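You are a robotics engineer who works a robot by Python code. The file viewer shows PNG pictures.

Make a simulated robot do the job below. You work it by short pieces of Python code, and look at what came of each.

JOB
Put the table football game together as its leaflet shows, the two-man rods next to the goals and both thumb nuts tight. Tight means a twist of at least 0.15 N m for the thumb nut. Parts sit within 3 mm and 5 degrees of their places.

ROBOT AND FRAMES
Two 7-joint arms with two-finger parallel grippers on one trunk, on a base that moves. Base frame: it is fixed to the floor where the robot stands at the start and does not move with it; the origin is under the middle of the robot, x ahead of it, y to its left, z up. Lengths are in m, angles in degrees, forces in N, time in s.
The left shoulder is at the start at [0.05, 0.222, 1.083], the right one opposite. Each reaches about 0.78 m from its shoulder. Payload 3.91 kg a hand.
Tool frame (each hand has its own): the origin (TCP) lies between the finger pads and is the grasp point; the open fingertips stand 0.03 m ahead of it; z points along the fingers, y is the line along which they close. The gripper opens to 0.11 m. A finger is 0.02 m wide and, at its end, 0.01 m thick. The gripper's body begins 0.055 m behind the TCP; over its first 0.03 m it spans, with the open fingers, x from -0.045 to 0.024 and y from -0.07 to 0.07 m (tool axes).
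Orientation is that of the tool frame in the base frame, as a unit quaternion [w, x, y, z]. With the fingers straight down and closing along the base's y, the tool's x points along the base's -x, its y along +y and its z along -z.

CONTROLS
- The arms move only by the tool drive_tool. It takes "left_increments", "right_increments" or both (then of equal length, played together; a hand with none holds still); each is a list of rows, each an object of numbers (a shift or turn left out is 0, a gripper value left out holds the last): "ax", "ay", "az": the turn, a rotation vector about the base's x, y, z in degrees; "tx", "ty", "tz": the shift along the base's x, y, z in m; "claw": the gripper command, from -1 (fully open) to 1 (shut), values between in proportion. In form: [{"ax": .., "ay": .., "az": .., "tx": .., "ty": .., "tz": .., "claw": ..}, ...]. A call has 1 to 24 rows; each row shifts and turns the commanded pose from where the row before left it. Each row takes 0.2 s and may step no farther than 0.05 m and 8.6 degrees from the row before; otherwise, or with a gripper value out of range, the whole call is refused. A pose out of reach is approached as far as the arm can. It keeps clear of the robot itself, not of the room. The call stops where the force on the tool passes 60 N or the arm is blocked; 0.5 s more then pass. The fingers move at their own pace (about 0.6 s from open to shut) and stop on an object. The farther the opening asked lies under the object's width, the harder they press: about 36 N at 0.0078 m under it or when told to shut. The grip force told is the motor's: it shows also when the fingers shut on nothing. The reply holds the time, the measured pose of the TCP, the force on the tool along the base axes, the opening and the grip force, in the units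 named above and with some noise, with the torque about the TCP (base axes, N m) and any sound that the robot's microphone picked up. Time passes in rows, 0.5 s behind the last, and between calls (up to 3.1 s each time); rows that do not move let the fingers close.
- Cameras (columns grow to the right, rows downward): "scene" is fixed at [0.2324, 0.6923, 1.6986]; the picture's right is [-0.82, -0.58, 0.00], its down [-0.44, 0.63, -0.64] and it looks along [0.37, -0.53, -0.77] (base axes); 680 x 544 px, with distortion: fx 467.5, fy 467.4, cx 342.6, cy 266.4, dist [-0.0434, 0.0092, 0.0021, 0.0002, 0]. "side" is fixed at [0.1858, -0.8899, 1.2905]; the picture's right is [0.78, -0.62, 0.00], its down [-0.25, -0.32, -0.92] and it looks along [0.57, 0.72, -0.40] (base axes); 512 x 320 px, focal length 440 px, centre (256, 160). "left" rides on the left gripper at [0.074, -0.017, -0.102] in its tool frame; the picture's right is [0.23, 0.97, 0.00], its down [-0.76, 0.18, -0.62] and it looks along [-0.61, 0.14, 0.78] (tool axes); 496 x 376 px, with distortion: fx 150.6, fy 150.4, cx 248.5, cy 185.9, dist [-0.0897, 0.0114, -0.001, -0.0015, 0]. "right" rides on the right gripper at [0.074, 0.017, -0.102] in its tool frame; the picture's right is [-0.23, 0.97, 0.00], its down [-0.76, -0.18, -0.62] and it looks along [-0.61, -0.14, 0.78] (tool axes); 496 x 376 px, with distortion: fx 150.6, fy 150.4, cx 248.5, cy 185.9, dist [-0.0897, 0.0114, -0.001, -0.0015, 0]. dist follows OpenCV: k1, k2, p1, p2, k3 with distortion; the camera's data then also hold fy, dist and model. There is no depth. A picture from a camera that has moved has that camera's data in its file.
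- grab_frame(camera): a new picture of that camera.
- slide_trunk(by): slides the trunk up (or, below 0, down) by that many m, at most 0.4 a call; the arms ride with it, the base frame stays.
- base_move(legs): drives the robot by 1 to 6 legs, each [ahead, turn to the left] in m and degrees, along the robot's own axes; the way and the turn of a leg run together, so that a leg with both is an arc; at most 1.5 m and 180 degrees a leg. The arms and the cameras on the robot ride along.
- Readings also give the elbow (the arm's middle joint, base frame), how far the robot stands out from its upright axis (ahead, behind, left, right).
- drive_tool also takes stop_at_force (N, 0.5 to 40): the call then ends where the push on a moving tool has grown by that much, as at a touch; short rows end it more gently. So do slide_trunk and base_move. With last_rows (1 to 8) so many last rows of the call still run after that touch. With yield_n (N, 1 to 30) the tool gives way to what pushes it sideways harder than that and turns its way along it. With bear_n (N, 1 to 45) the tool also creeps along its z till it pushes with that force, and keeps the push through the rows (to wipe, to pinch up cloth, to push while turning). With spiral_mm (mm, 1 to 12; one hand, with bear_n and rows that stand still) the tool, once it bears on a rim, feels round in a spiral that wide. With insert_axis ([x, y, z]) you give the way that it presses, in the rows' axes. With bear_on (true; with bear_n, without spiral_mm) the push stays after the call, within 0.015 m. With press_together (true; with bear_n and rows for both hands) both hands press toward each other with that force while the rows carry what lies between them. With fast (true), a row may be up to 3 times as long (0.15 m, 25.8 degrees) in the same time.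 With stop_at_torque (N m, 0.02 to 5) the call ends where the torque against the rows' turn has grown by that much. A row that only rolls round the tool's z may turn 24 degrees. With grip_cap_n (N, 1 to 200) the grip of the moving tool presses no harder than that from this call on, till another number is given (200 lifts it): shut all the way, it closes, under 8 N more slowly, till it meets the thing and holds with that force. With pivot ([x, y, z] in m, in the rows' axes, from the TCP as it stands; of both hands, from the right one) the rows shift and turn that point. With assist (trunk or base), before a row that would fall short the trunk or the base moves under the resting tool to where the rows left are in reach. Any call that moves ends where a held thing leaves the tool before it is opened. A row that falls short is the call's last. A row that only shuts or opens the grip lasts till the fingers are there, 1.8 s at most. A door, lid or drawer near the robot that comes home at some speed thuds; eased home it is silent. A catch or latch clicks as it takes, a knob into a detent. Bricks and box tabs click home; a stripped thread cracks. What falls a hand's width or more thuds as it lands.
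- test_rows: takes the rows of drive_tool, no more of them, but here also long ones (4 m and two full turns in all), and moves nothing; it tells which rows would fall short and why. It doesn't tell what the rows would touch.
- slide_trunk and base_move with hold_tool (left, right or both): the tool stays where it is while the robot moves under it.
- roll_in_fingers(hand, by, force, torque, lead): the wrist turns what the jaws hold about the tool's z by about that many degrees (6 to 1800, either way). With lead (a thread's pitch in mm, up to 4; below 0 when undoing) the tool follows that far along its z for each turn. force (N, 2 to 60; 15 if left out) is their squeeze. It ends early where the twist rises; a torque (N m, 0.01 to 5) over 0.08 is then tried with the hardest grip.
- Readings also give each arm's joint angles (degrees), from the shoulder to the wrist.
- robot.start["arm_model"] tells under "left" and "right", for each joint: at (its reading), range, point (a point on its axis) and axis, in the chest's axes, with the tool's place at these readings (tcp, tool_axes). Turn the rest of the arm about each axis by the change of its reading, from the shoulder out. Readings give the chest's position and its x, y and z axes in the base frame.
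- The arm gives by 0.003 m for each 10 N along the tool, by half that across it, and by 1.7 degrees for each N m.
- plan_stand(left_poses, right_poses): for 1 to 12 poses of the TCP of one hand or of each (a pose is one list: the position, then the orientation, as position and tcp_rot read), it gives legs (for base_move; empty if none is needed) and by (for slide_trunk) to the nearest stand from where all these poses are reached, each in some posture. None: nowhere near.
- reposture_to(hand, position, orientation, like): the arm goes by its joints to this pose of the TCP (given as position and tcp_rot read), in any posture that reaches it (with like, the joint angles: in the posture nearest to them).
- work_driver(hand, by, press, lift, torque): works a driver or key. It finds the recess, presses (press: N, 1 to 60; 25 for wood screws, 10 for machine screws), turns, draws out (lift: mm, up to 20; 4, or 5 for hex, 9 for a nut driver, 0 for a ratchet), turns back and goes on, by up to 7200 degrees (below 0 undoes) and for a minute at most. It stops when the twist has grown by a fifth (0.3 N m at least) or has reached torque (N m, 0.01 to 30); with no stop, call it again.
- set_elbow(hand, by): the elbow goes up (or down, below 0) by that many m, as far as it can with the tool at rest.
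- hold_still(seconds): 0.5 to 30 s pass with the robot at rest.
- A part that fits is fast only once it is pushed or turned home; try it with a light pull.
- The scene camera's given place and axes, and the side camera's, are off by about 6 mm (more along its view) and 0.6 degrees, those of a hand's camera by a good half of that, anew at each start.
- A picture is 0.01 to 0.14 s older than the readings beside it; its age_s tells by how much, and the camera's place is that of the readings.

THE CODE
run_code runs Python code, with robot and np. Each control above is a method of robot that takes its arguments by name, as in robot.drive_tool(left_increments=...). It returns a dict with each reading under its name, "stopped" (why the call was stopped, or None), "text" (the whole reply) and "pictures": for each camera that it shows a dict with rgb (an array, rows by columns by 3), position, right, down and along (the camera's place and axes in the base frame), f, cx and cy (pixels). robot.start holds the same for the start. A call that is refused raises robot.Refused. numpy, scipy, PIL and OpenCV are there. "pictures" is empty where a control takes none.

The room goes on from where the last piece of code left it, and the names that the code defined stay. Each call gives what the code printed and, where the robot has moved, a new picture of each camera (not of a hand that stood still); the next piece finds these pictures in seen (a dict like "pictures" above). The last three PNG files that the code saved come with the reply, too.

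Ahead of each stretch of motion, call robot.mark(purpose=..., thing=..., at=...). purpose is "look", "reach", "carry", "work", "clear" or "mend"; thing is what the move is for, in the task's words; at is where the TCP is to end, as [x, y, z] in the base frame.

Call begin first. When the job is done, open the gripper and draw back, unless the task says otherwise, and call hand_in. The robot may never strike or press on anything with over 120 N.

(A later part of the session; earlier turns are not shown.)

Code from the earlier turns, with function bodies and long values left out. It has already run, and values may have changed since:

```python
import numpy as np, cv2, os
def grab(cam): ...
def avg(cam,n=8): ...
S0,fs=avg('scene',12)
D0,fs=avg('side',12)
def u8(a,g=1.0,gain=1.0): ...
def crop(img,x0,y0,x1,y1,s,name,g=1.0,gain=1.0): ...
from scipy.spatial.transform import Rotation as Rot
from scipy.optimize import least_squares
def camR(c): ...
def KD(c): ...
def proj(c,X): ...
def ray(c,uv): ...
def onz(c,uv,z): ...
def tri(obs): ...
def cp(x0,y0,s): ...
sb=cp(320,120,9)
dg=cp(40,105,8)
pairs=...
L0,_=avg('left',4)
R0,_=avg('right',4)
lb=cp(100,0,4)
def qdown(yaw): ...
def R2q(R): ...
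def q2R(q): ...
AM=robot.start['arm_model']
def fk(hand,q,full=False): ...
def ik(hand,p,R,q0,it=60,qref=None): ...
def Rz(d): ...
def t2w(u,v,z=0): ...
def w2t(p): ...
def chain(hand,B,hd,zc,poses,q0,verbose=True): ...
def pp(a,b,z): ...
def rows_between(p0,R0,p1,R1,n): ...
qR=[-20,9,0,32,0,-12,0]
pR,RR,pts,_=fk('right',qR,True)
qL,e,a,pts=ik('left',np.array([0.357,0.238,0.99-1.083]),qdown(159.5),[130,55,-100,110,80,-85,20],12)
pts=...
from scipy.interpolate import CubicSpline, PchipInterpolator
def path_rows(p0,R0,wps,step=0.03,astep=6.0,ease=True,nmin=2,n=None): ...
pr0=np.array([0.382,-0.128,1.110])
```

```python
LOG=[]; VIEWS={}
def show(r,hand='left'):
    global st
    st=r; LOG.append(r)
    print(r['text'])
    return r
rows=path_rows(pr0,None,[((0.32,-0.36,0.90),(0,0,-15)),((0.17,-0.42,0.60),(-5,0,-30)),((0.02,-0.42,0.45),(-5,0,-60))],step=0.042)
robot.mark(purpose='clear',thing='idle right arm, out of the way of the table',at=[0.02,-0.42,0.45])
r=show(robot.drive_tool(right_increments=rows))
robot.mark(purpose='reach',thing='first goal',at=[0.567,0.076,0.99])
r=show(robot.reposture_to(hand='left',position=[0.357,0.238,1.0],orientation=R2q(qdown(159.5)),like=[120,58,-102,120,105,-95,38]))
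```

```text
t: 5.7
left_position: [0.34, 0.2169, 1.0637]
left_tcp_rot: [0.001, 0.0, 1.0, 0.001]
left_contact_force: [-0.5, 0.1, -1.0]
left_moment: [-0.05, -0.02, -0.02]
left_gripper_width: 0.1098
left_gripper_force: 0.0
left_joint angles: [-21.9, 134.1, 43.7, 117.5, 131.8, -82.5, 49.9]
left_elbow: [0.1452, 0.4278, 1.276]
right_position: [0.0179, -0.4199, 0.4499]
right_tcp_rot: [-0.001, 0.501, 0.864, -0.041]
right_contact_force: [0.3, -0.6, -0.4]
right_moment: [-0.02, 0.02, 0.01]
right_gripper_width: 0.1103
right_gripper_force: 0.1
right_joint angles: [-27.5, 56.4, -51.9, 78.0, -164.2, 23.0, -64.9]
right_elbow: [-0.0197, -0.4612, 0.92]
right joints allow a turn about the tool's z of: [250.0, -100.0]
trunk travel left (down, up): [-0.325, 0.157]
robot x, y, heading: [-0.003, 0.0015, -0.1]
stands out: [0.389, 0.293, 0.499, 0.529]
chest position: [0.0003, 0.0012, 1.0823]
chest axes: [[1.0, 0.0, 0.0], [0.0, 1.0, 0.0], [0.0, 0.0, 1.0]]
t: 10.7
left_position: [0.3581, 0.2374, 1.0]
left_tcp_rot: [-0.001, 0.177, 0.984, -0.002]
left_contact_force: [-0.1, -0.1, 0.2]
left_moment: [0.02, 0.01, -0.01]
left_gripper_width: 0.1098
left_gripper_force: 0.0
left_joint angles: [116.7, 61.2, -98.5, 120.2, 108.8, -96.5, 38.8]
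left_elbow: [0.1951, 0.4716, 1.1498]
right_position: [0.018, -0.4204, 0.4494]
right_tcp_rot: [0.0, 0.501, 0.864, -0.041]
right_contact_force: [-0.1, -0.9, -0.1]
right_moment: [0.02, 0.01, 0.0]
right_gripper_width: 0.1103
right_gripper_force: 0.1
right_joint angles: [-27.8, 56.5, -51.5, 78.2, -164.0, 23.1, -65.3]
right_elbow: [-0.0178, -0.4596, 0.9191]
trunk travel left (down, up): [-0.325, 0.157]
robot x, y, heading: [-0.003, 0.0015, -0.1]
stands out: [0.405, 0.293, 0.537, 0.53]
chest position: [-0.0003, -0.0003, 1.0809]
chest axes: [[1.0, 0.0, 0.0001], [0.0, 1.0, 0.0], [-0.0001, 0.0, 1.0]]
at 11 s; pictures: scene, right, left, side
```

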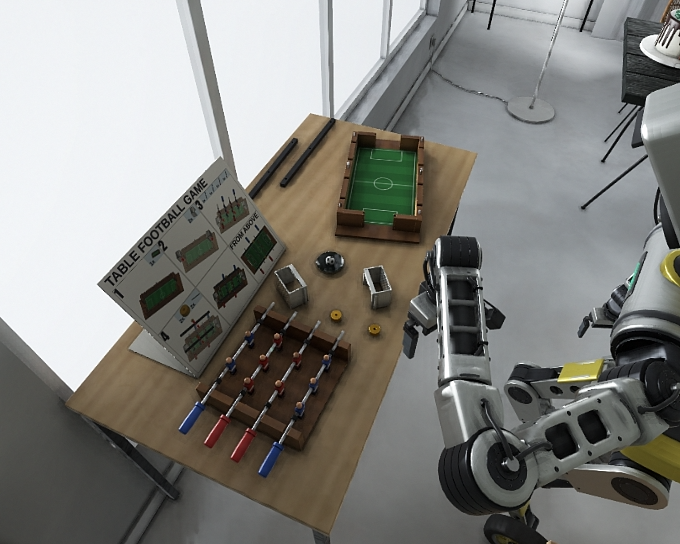

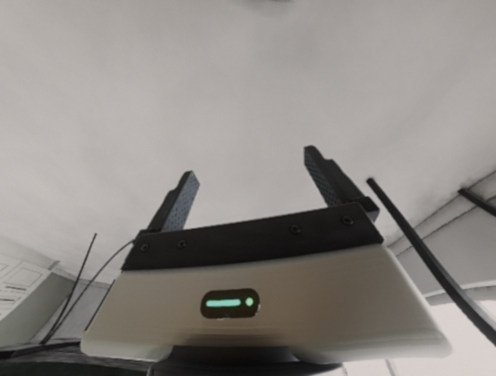

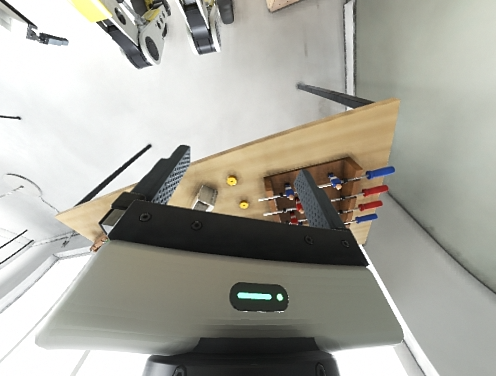

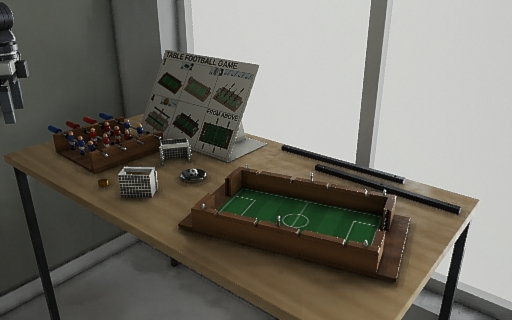

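```python
def mount(r,c,hand='left'):
    R=q2R(r[hand+'_tcp_rot']); p=np.array(r[hand+'_position'])
    return R.T@(c['position']-p), camR(c)@R
print(mount(robot.start,L0)); print(mount(st,seen['left']))
print(mount(robot.start,R0,'right')); print(mount(st,seen['right'],'right'))
def keep(name,n=3):
    v,_=avg('left',n); v['st']=st; VIEWS[name]=v; return v
VIEWS['v0']=L0; L0['st']=robot.start
keep('v1')
S1,_=avg('scene',4)
robot.mark(purpose='reach',thing='first goal',at=[0.567,0.076,1.0])
r=show(robot.base_move(legs=[[0.153,-20]]))
v=keep('v2'); print(mount(st,v))
```

```text
(array([ 0.0713, -0.0185, -0.1035]), array([[ 0.2266,  0.974 ,  0.0033],
       [-0.762 ,  0.1794, -0.6222],
       [-0.6066,  0.1385,  0.7829]]))
(array([ 0.0739, -0.0181, -0.1008]), array([[ 0.2283,  0.9736,  0.0002],
       [-0.7618,  0.1787, -0.6227],
       [-0.6063,  0.142 ,  0.7824]]))
(array([ 0.0754,  0.0185, -0.1026]), array([[-0.2263,  0.9741,  0.0002],
       [-0.7613, -0.1767, -0.6239],
       [-0.6076, -0.1414,  0.7815]]))
(array([ 0.0743,  0.0172, -0.103 ]), array([[-0.2267,  0.974 ,  0.0019],
       [-0.7619, -0.1762, -0.6233],
       [-0.6067, -0.1427,  0.782 ]]))
t: 12.4
left_position: [0.5676, 0.0739, 1.0004]
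left_tcp_rot: [0.0, 0.348, 0.937, 0.002]
left_contact_force: [-0.2, -1.2, -0.5]
left_moment: [0.01, 0.04, 0.0]
left_gripper_width: 0.1098
left_gripper_force: 0.0
left_joint angles: [116.7, 61.1, -98.3, 120.4, 108.6, -96.7, 38.8]
left_elbow: [0.5002, 0.3496, 1.1523]
right_position: [0.0248, -0.4279, 0.4494]
right_tcp_rot: [-0.008, 0.644, 0.764, -0.04]
right_contact_force: [0.9, 0.8, -0.9]
right_moment: [0.02, -0.02, 0.01]
right_gripper_width: 0.1103
right_gripper_force: 0.1
right_joint angles: [-27.8, 56.4, -51.5, 78.2, -164.0, 23.1, -65.3]
right_elbow: [-0.0271, -0.4529, 0.9208]
trunk travel left (down, up): [-0.323, 0.159]
robot x, y, heading: [0.1535, -0.0282, -20.2]
stands out: [0.405, 0.293, 0.537, 0.53]
chest position: [0.1528, -0.0265, 1.081]
chest axes: [[0.939, -0.3439, -0.0003], [0.3439, 0.939, 0.0], [0.0002, -0.0001, 1.0]]
(array([ 0.0716, -0.0153, -0.1017]), array([[ 0.2266,  0.974 , -0.0009],
       [-0.7606,  0.1764, -0.6247],
       [-0.6083,  0.1422,  0.7808]]))
at 12 s; pictures: scene, right, left, side
```

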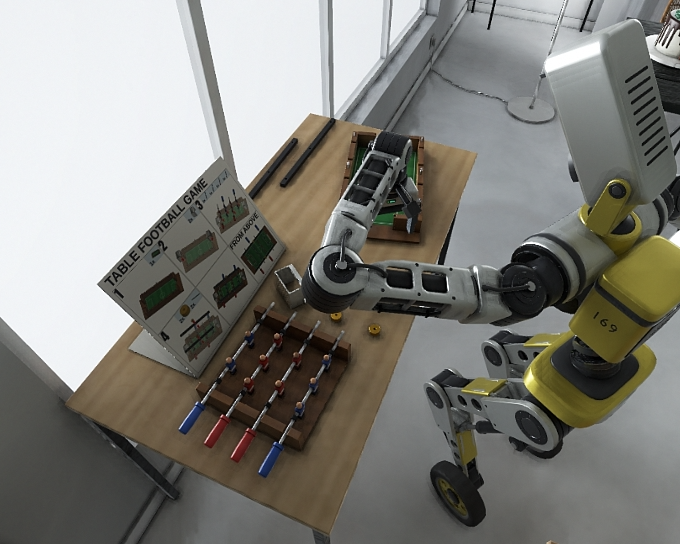

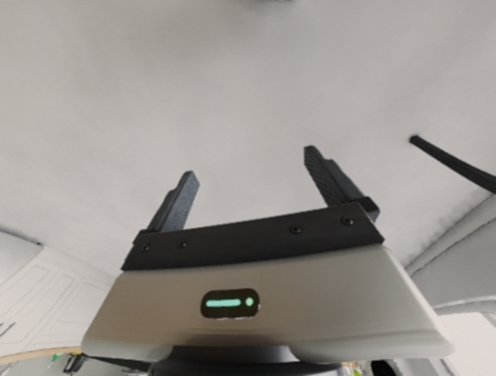

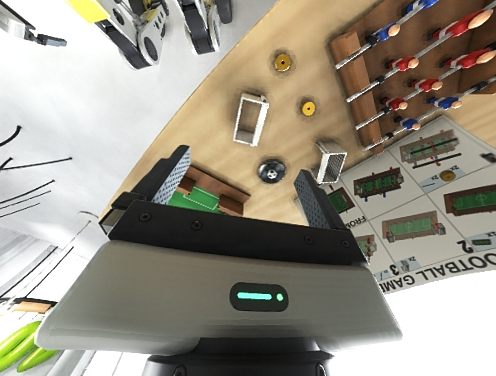

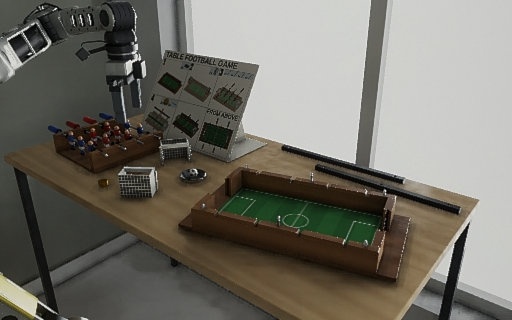

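```python
v=VIEWS['v2']
crop(v['rgb'],215,40,365,195,8,'a.png',1.2,1.0)
crop(v['rgb'],95,130,380,280,5,'b.png',0.7,1.2)
S2,_=avg('scene',3); D2,_=avg('side',3)
crop(S2['rgb'],410,200,680,540,4,'c.png',0.9,1.1)
```

```text
at 12 s; pictures: a.png, b.png, c.png
```

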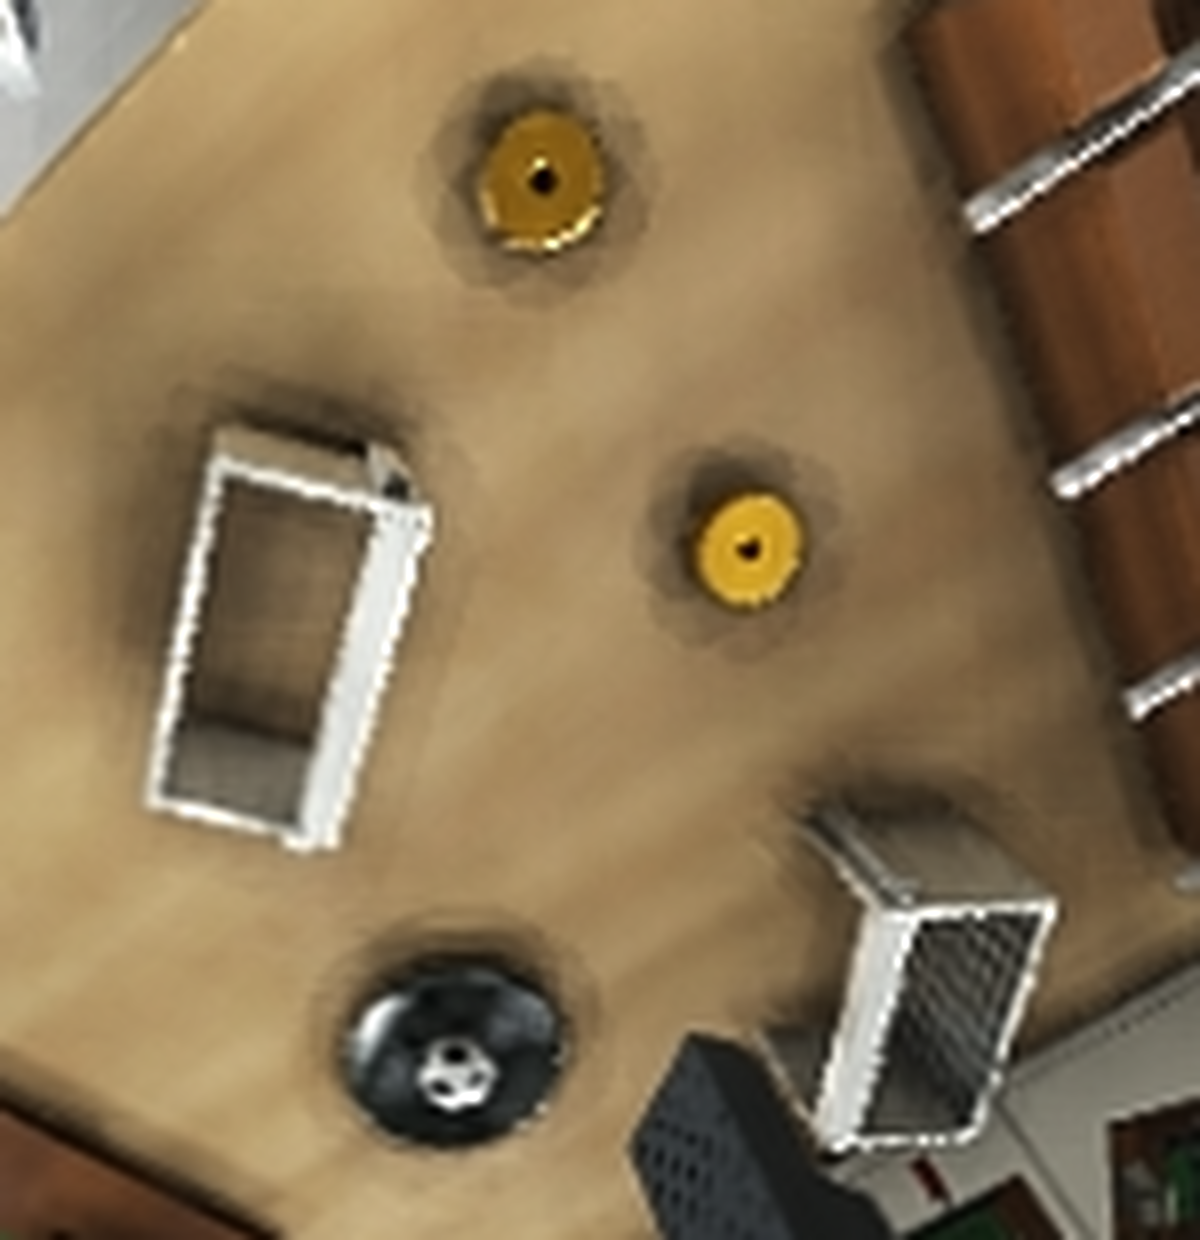

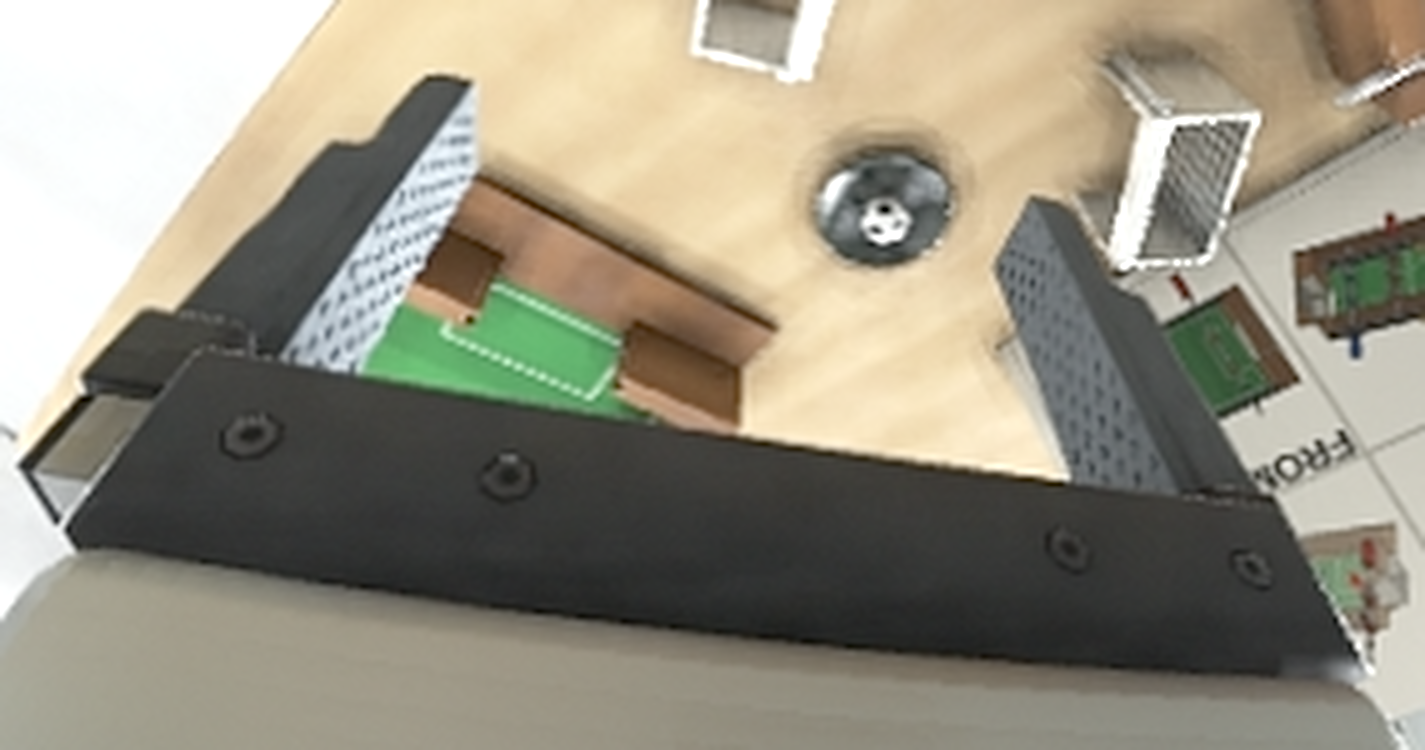

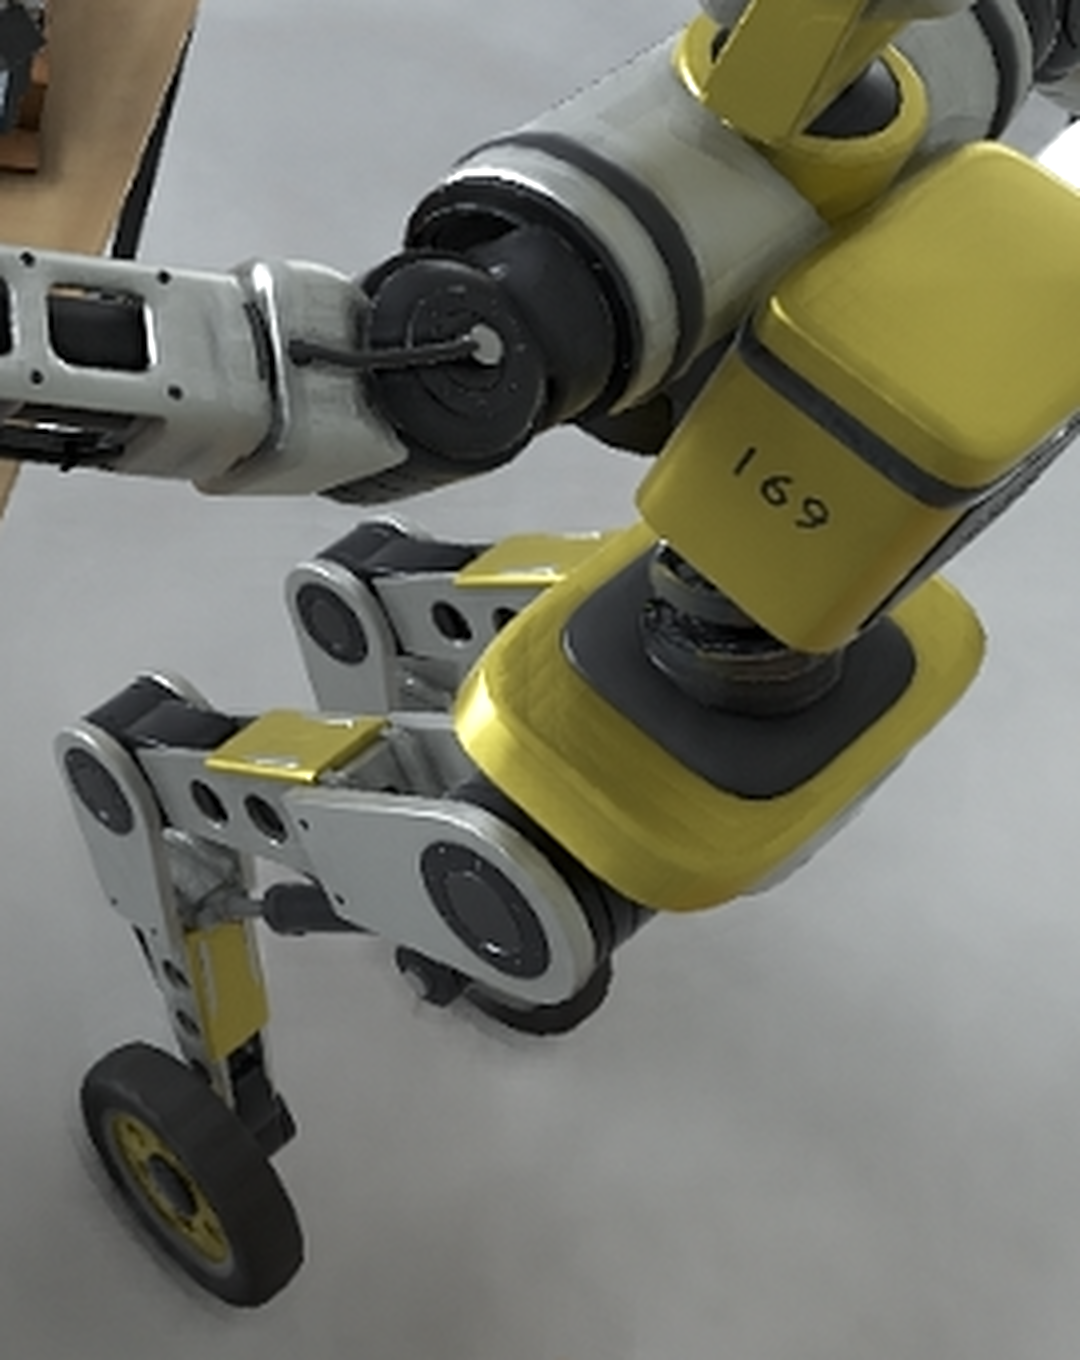

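```python
# nominal mount
def nominal_mount():
    Rm=np.array([[0.2274,0.9738,0.0],[-0.7613,0.1778,-0.6236],[-0.6072,0.1418,0.7818]])
    u,s,vt=np.linalg.svd(Rm); return np.array([0.074,-0.017,-0.102]),u@vt
M0p,M0R=nominal_mount()
def mkcam(base,p,R):
    c={k:base[k] for k in ('f','cx','cy','fy','dist') if k in base}; c.update(position=np.array(p),right=R[0],down=R[1],along=R[2])
    if 'rgb' in base: c['rgb']=base['rgb']
    return c
TC0=mkcam(v,M0p,M0R)
fb=cp(95,130,5)
for nm,uv,y in [('Lf',fb(472,82),-0.0549),('Lb',fb(478,175),-0.0549),('Rf',fb(1031,199),0.0549),('Rb',fb(996,265),0.0549)]:
    d=ray(TC0,uv)[0]; print(nm,M0p+d*(y-M0p[1])/d[1], M0p+d*(0.03-M0p[2])/d[2])
for uv in [fb(252,435),fb(508,476),fb(1068,550),fb(1252,568)]:
    d=ray(TC0,uv)[0]; print(M0p+d*(0.024-M0p[0])/d[0])
va=cp(215,40,8)
for nm,uv,z in [('nut1',va(542,179),0.776),('nut2',va(749,549),0.776),('gA',va(211,457),.824),('gA',va(434,511),.824),('gA',va(337,851),.824),('gA',va(146,804),.824)]:
    print(nm,onz(v,uv,z))
crop(v['rgb'],160,135,210,205,16,'a.png',0.6,1.0)
crop(v['rgb'],285,160,335,230,16,'b.png',0.5,1.3)
```

```text
Lf [ 0.0113 -0.0549  0.0189] [ 0.0055 -0.0584  0.03  ]
Lb [-0.0098 -0.0549  0.0223] [-0.015  -0.0573  0.03  ]
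Rf [0.0055 0.0549 0.0296] [0.0053 0.0551 0.03  ]
Rb [-0.0125  0.0549  0.0299] [-0.0125  0.0549  0.03  ]
[ 0.024  -0.0448 -0.0673]
[ 0.024  -0.0257 -0.0672]
[ 0.024   0.0211 -0.0672]
[ 0.024   0.0405 -0.0671]
nut1 [0.5175 0.1699 0.776 ]
nut2 [0.6131 0.1894 0.776 ]
gA [0.5292 0.0828 0.824 ]
gA [0.5597 0.1192 0.824 ]
gA [0.6193 0.0675 0.824 ]
gA [0.5872 0.0324 0.824 ]
at 12 s; pictures: a.png, b.png
```

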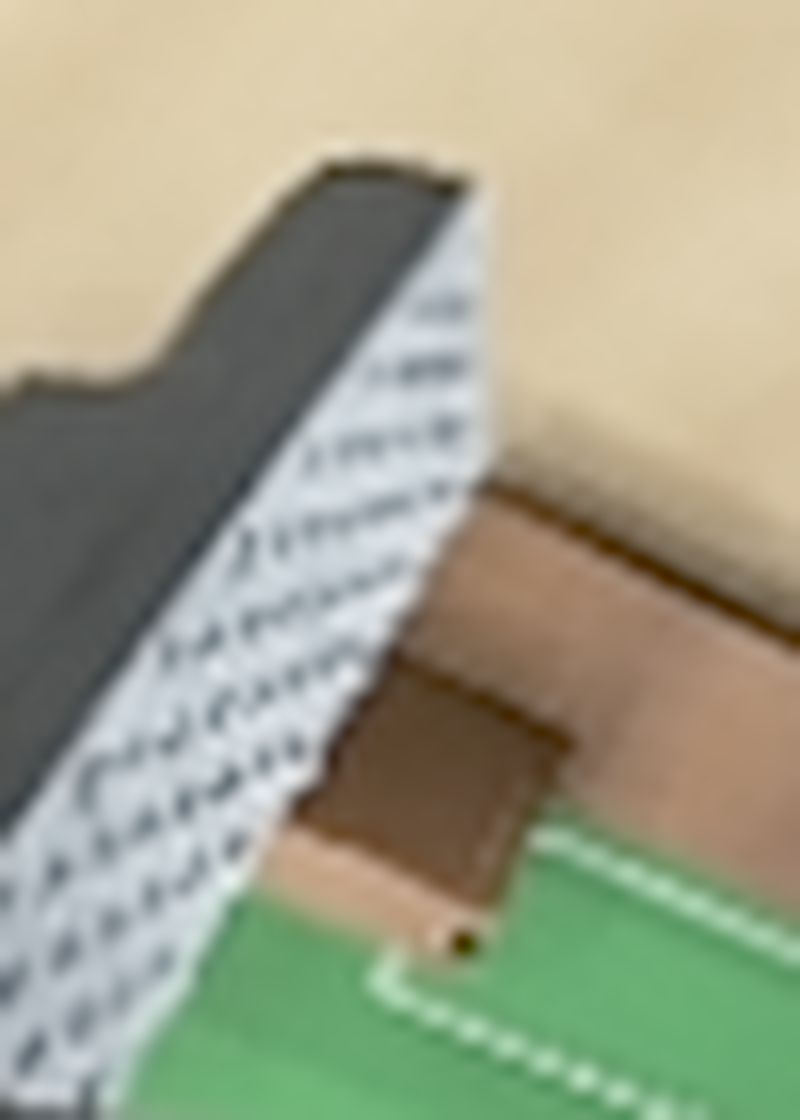

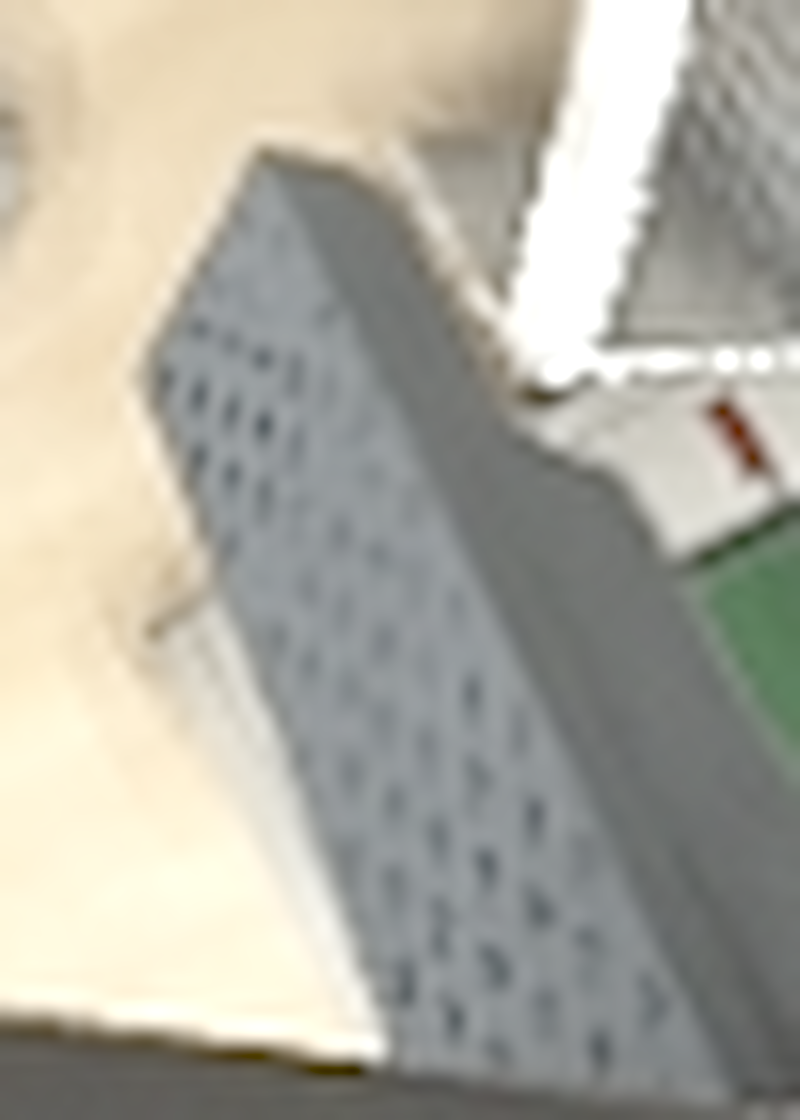

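```python
crop(VIEWS['v1']['rgb'],180,90,410,240,6,'a.png',1.1,1.0)
crop(VIEWS['v2']['rgb'],320,0,496,170,7,'b.png',0.9,1.1)
crop(S0['rgb'],170,295,360,485,7,'c.png',0.8,1.4)
```

```text
at 12 s; pictures: a.png, b.png, c.png
```

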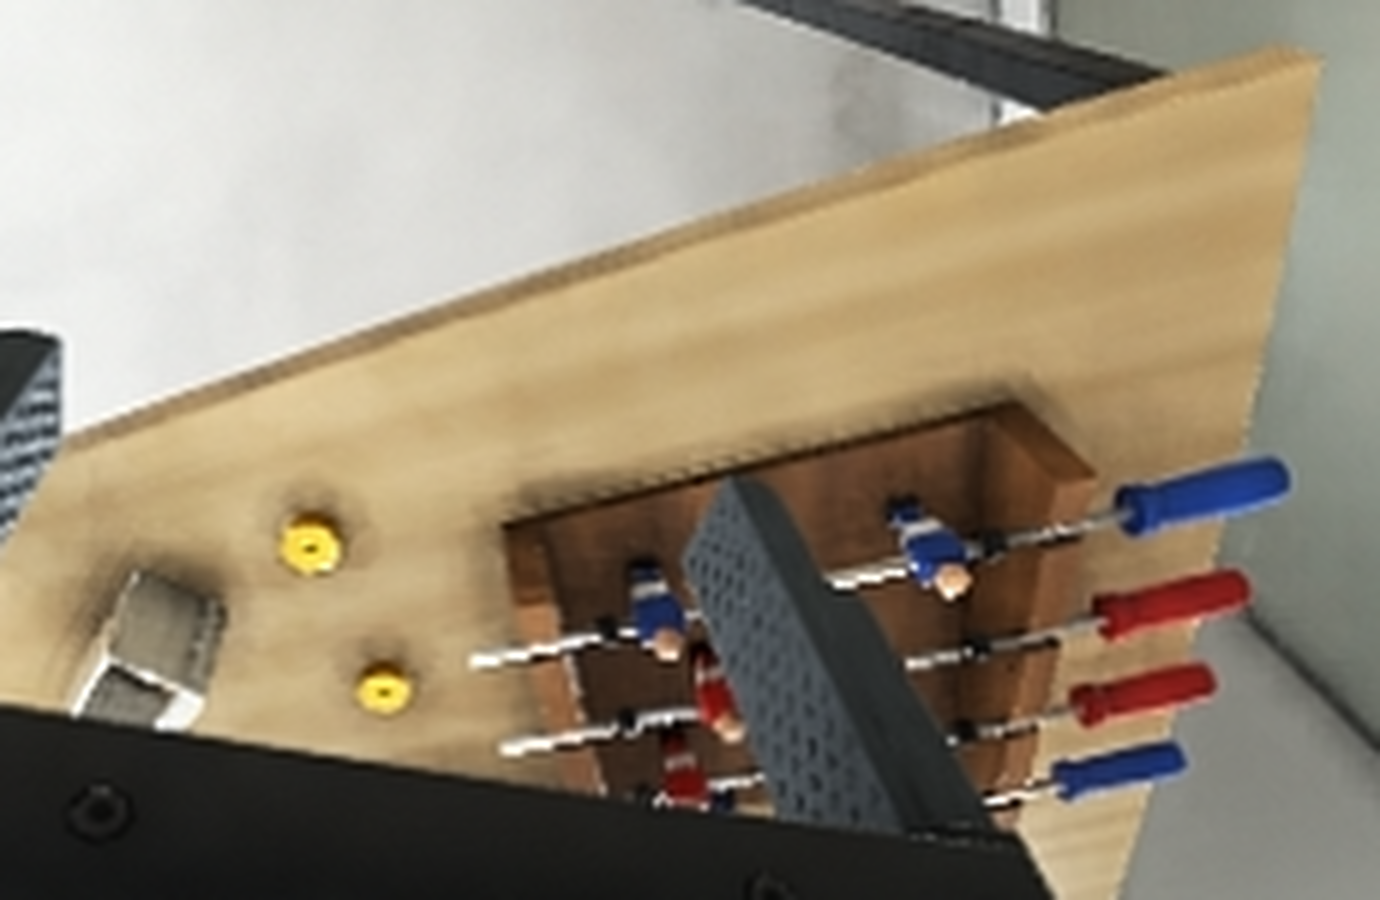

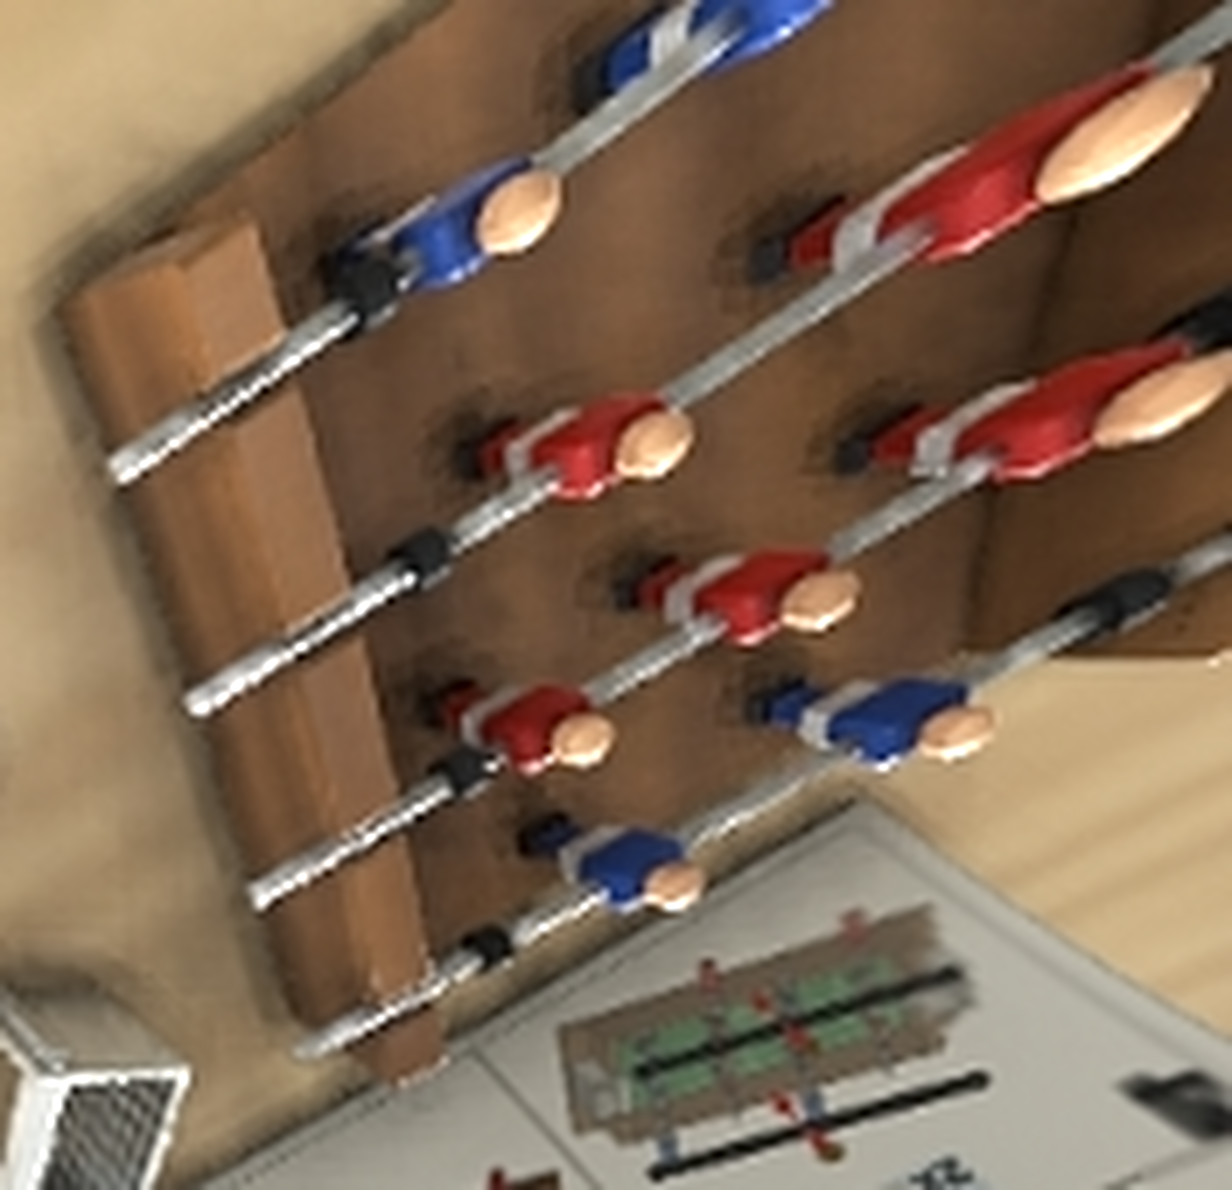

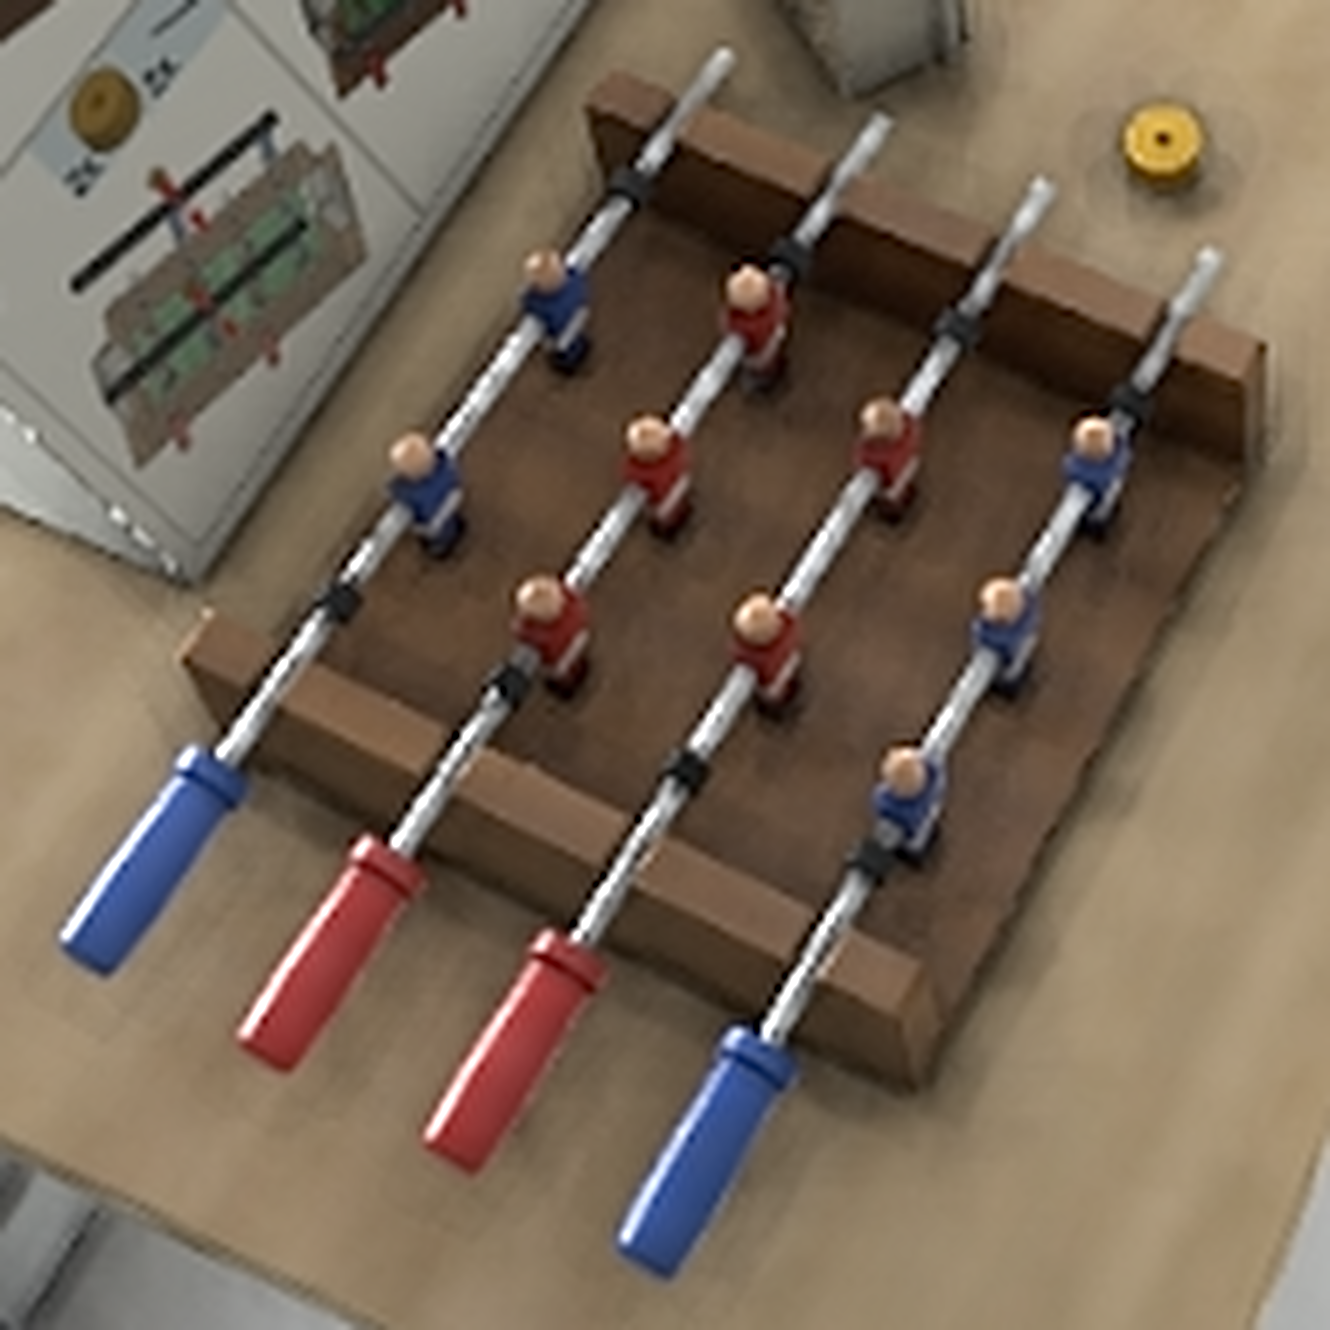

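```python
OBS=[]
def add(view,f,d,s=0.4):
    for k,uv in d.items(): OBS.append((view,k,f(*uv) if f else np.array(uv,float),s))
for k,(a,b) in pairs.items():
    if k.startswith('tip') or k in('h1','h2','h3','h4'): continue
    s=0.6 if k.startswith(('wall','base','g1','g2','pin')) else 0.4
    OBS.append(('scene',k,a,s)); OBS.append(('side',k,b,s))
s7=cp(170,295,7)
add('scene',s7,dict(h1a=(544,270),h1b=(410,455),h2a=(748,287),h2b=(648,439),h2c=(539,597),h3a=(880,418),h3b=(758,618),h4a=(1094,438),h4b=(1001,598),h4c=(904,768),
 b1a=(631,187),b1b=(340,603),b2a=(790,262),b2b=(510,686),b3a=(957,327),b3b=(686,771),b4a=(1129,402),b4b=(871,861),t1=(725,55),t2=(882,121),t3=(1042,186),t4=(1211,254),nut2=(1163,139)))
add('side',dg,dict(h4c=(246,228),h4b=(322,265),h4a=(403,303),h3b=(423,200),h3a=(523,243),h2c=(534,152),h2b=(614,183),h2a=(697,213),h1b=(697,127),h1a=(795,163),t4=(535,402),t3=(682,348),t2=(826,306)))
add('v2',cp(320,0,7),dict(h4a=(520,210),h3a=(654,443),h2a=(583,739),h2b=(819,600),h1a=(673,885),b4a=(367,283),b3a=(422,556),b2a=(466,771),b1a=(487,946),t4=(115,472),t3=(192,707),t2=(254,900),t1=(302,1052)),0.5)
add('v2',va,dict(nut1=(542,179),nut2=(749,549),ball=(456,1075)),0.3)
add('v2',va,dict(g1b=(211,457),g1c=(434,511),g1d=(337,851),g1a=(146,804),g2c=(1055,901),g2b=(875,906),g2d=(972,1143)),0.6)
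add('v2',fb,dict(baseFL=(777,327)),0.6); add('scene',sb,dict(baseFL=(140,1030)),0.6)
add('v1',cp(180,90,6),dict(nut1=(311,548),nut2=(384,692),h4a=(667,644),h4c=(953,581),b4a=(611,632),b4b=(990,545),b3a=(627,722),b3b=(977,649),b2b=(961,733),t4=(472,661),t3=(503,748)),0.45)
add('v0',lb,dict(nut1=(485,667),nut2=(494,764),t4=(558,762),t3=(558,818),h4a=(670,778),h4b=(746,781),h3a=(684,831),h3b=(770,833)),0.5)
# finger observations: (uv, sx, sy, opening)
f1=cp(160,135,16); f2=cp(285,160,16)
FOBS=[(f1(478,180),1,-1,0.1098),(f1(496,455),-1,-1,0.1098),(f2(262,146),1,1,0.1098),(f2(138,372),-1,1,0.1098)]
SCR=[fb(252,435),fb(508,476),fb(1068,550),fb(1252,568)]
ZG=[['nut1','nut2'],['h1a','h1b','h2a','h2b','h2c','h3a','h3b','h4a','h4b','h4c'],['b1a','b1b','b2a','b2b','b3a','b3b','b4a','b4b','t1','t2','t3','t4'],
    ['pinFL','pinFR','pinNL','pinNR'],['studF','studN'],['g1a','g1b','g1c','g1d','g2a','g2b','g2c','g2d'],['rail1mid','rail1R','rail1L','rail2R'],['baseNL','baseFL'],['wallNL','wallFL']]
def toolpose_cam(v):
    Rt=camR(v).T@M0R; return v['position']-Rt@M0p,Rt
def toolpose(v):
    p,R=toolpose_cam(v); s=v['st']; p2=np.array(s['left_position']); R2=q2R(s['left_tcp_rot'])
    return (p+p2)/2, Rot.from_rotvec(Rot.from_matrix(R2@R.T).as_rotvec()*0.4).as_matrix()@R
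def rv(w): return Rot.from_rotvec(w).as_matrix()
def BA(verbose=True,extra=None):
    global SC,SD,TC,PT,TP,FH,FZ
    vn=sorted({o[0] for o in OBS}-{'scene','side'}); 
    cnt={}
    for o in OBS: cnt[o[1]]=cnt.get(o[1],0)+1
    pn=sorted(k for k in cnt if cnt[k]>=2); pi={k:i for i,k in enumerate(pn)}
    tp0={k:toolpose(VIEWS[k]) for k in vn}
    def unpack(x):
        cams={'scene':mkcam(S0,S0['position']+x[0:3],camR(S0)@rv(x[3:6]).T),'side':mkcam(D0,D0['position']+x[6:9],camR(D0)@rv(x[9:12]).T)}
        cams['side']['cx']=255.5+x[25]; cams['side']['cy']=159.5+x[25]
        mp=M0p+x[12:15]; mR=M0R@rv(x[15:18]).T; tc=mkcam(L0,mp,mR); tp={}
        for i,k in enumerate(vn):
            d=x[26+6*i:32+6*i]; p=tp0[k][0]+d[:3]; R=rv(d[3:])@tp0[k][1]; tp[k]=(p,R)
            cams[k]=mkcam(VIEWS[k],p+R@mp,mR@R.T)
        return cams,tc,tp,x[26+6*len(vn):].reshape(-1,3)
    x0=np.zeros(26+6*len(vn)+3*len(pn)); x0[18:24]=[0.0095,0.03,0.024,-0.067,0.0234,0.0426]
    cams,tc,tp,_=unpack(x0)
    for k in pn: x0[26+6*len(vn)+3*pi[k]:][:3]=tri([(cams[o[0]],o[2]) for o in OBS if o[1]==k])[0]
    grp={c:[o for o in OBS if o[0]==c and o[1] in pi] for c in cams}
    G={c:(np.array([pi[o[1]] for o in g]),np.array([o[2] for o in g]),np.array([o[3] for o in g])) for c,g in grp.items()}
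    def res(x,det=False):
        cams,tc,tp,X=unpack(x); out=[]; dd={}
        for c,(ix,uv,s) in G.items():
            e=proj(cams[c],X[ix])-uv; out.append((e/s[:,None]).ravel()); dd[c]=e
        e=proj(tc,[[sx*x[18],sy*w/2,x[19]] for uv,sx,sy,w in FOBS])-np.array([f[0] for f in FOBS]); out.append(e.ravel()/0.35); dd['fing']=e
        e=proj(tc,[[x[20],y,x[21]] for y in (-x[23],-x[22],x[22],x[23])])-np.array(SCR); out.append(e.ravel()/0.3); dd['scr']=e
        out+=[x[0:3]/0.005,x[3:6]/0.008,x[6:9]/0.005,x[9:12]/0.008,x[12:15]/0.003,x[15:18]/0.005,[(x[18]-0.0095)/0.001,(x[19]-0.03)/0.001,(x[20]-0.024)/0.003,x[24],x[25]/0.4]]
        for i in range(len(vn)): d=x[26+6*i:32+6*i]; out+=[d[:3]/0.0009,d[3:]/0.0015]
        for g in ZG:
            z=np.array([X[pi[k],2] for k in g if k in pi]); 
            if len(z): out.append((z-z.mean())/0.0004)
        if extra: out.append(extra({k:X[pi[k]] for k in pn},tp))
        return dd if det else np.concatenate([np.ravel(o) for o in out])
    sol=least_squares(res,x0,loss='soft_l1',x_scale=1e-3,max_nfev=40); x=sol.x
    cams,TC,TP,X=unpack(x); SC=cams['scene']; SD=cams['side']; PT={k:X[pi[k]] for k in pn}; FH,FZ=x[18:20]
    C=np.linalg.pinv(sol.jac.T@sol.jac); sd=np.sqrt(np.diag(C))
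    if verbose:
        print('scene',x[:6]*1000,'side',x[6:12]*1000); print('mount',x[12:18]*1000,'+-',sd[12:18]*1000,'fing',x[18:26])
        for i,k in enumerate(vn): print(k,np.round(x[26+6*i:32+6*i]*1000,1),TP[k][0])
        for c,e in res(x,True).items(): print(c,'rms %.2f max %.2f'%(np.sqrt((e**2).mean()),np.abs(e).max()), grp[c][np.abs(e).max(1).argmax()][1] if c in grp else '')
    return cams
CAMS=BA()
for k in PT: print(k,PT[k],end='; ')
```

```text
scene [-0.0018  0.8871 -2.0143 -0.1697 -3.357   3.942 ] side [-0.3931  1.4526 -2.8951  0.9714  1.3062 -2.9169]
mount [ 2.0953  1.6009  2.2643 -1.2441 -1.077   0.7769] +- [0.5995 0.5644 1.2861 2.0711 3.0996 2.2952] fing [ 0.0094  0.0296  0.0238 -0.0635  0.0245  0.0446 -0.     -0.0048]
v0 [-0.2 -0.3 -0.3 -0.2  0.2  0. ] [0.341  0.2157 1.0641]
v1 [ 0.   0.6  0.3  0.3 -0.3  0.7] [0.3579 0.2375 0.9997]
v2 [ 0.2 -0.4  0.1  0.1 -0.3 -0.6] [0.5693 0.0734 1.0004]
scene rms 0.23 max 0.82 b4a
side rms 0.20 max 0.80 g1a
v0 rms 0.46 max 0.90 t3
v1 rms 0.18 max 0.59 b2b
v2 rms 0.25 max 0.92 g2b
fing rms 0.30 max 0.62 
scr rms 0.11 max 0.18 
b1a [0.7232 0.3283 0.8137]; b2a [0.6641 0.3201 0.8137]; b2b [0.6375 0.4765 0.8136]; b3a [0.6052 0.309  0.8138]; b3b [0.5789 0.4667 0.8137]; b4a [0.5454 0.3    0.8138]; b4b [0.5195 0.4566 0.8136]; ball [0.7252 0.0634 0.7751]; baseFL [ 0.7715 -0.0245  0.7677]; baseNL [ 0.5679 -0.1335  0.7676]; centre [ 0.7788 -0.284   0.769 ]; g1a [0.5863 0.0339 0.8204]; g1b [0.5277 0.0852 0.8205]; g1c [0.5581 0.1216 0.8204]; g1d [0.6178 0.0693 0.8204]; g2a [0.7713 0.1589 0.8204]; g2b [0.6972 0.1898 0.8204]; g2c [0.7163 0.233  0.8205]; g2d [0.7892 0.2016 0.8204]; h1a [0.7172 0.3724 0.8278]; h1b [0.7062 0.4434 0.8278]; h2a [0.6616 0.3408 0.828 ]; h2b [0.6521 0.3977 0.8278]; h2c [0.6429 0.4551 0.8278]; h3a [0.5989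 0.3524 0.8279]; h3b [0.5869 0.4232 0.8278]; h4a [0.5433 0.321  0.8279]; h4b [0.5337 0.3782 0.8279]; h4c [0.5241 0.4347 0.8279]; nut1 [0.5162 0.1724 0.7734]; nut2 [0.6119 0.1919 0.7733]; pinFL [ 0.796  -0.081   0.8278]; pinFR [ 0.9566 -0.3829  0.8279]; pinNL [ 0.6042 -0.1828  0.8279]; pinNR [ 0.7636 -0.484   0.8279]; rail1L [ 1.0335 -0.1261  0.7714]; rail1R [ 1.1109 -0.463   0.7713]; rail1mid [ 1.0722 -0.2949  0.7713]; rail2R [ 1.1415 -0.2881  0.7713]; studF [ 0.8754 -0.233   0.8386]; studN [ 0.684  -0.3328  0.8386]; t1 [0.7332 0.271  0.8137]; t2 [0.6751 0.2603 0.8135]; t3 [0.6162 0.2505 0.8137]; t4 [0.5572 0.2404 0.8136]; wallFL [ 0.7902 -0.0599  0.816 ]; wallNL [ 0.5852 -0.1649  0.8159];
at 12 s; pictures: none, as the robot has not moved
```

```python
def claw(w): return float(np.clip(1-2*w/0.11,-1,1))
def yawof(R): return float(np.degrees(np.arctan2(R[1,0],R[0,0])))
def wrap(a): return (a+180)%360-180
def brief(r,tag=''):
    global st
    st=r; LOG.append(r)
    R=q2R(r['left_tcp_rot'])
    print(tag,'t',r['t'],'stopped',r['stopped'],'p',r['left_position'],'yaw %.2f'%yawof(R),'z',np.round(R[:2,2],4),'F',r['left_contact_force'],'M',r['left_moment'],'w',r['left_gripper_width'],'gf',r['left_gripper_force'],'q',r['left_joint angles'],'base',r['robot x, y, heading'],'chest z',r['chest position'][2])
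    known=('t:','left_','right_','trunk','robot x','stands','chest','right joints','left joints')
    for l in r['text'].split('\n'):
        if not l.startswith(known): print('   >>',l)
    return r
def setclaw(rows,w0,w1,i0=0,i1=None):
    n=len(rows) if i1 is None else i1
    for i in range(i0,n): rows[i]['claw']=claw(w0+(w1-w0)*(i-i0+1)/(n-i0))
    return rows
def drive(rows,tag='',**kw): return brief(robot.drive_tool(left_increments=rows,**kw),tag)
def test(rows): 
    t=robot.test_rows(left_increments=rows)['text']; print('test:',t); return 'every row' in t
p0,R0_=TP['v2']
gA=np.mean([PT[k] for k in('g1a','g1b','g1c','g1d')],0); print(gA,yawof(R0_))
rows=path_rows(p0,None,[((gA[0],gA[1],0.872),(0,0,138.8-yawof(R0_)))],step=0.03)
setclaw(rows,0.11,0.07)
robot.mark(purpose='reach',thing='first goal',at=[gA[0],gA[1],0.832])
if test(rows): drive(rows)
v=keep('v3')
crop(v['rgb'],170,70,340,230,8,'a.png',1.0,1.0)
```

```text
[0.5725 0.0775 0.8204] 139.18986530215818
test: every row is in reach
 t 14.2 stopped None p [0.5731, 0.0772, 0.873] yaw 138.78 z [0.0033 0.003 ] F [0.4, 0.3, 0.6] M [0.02, 0.0, 0.02] w 0.0698 gf 0.0 q [101.3, 63.2, -107.3, 124.3, 90.0, -81.3, 39.2] base [0.1509, -0.0286, -20.3] chest z 1.0821
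at 14 s; pictures: scene, left, side, a.png
```

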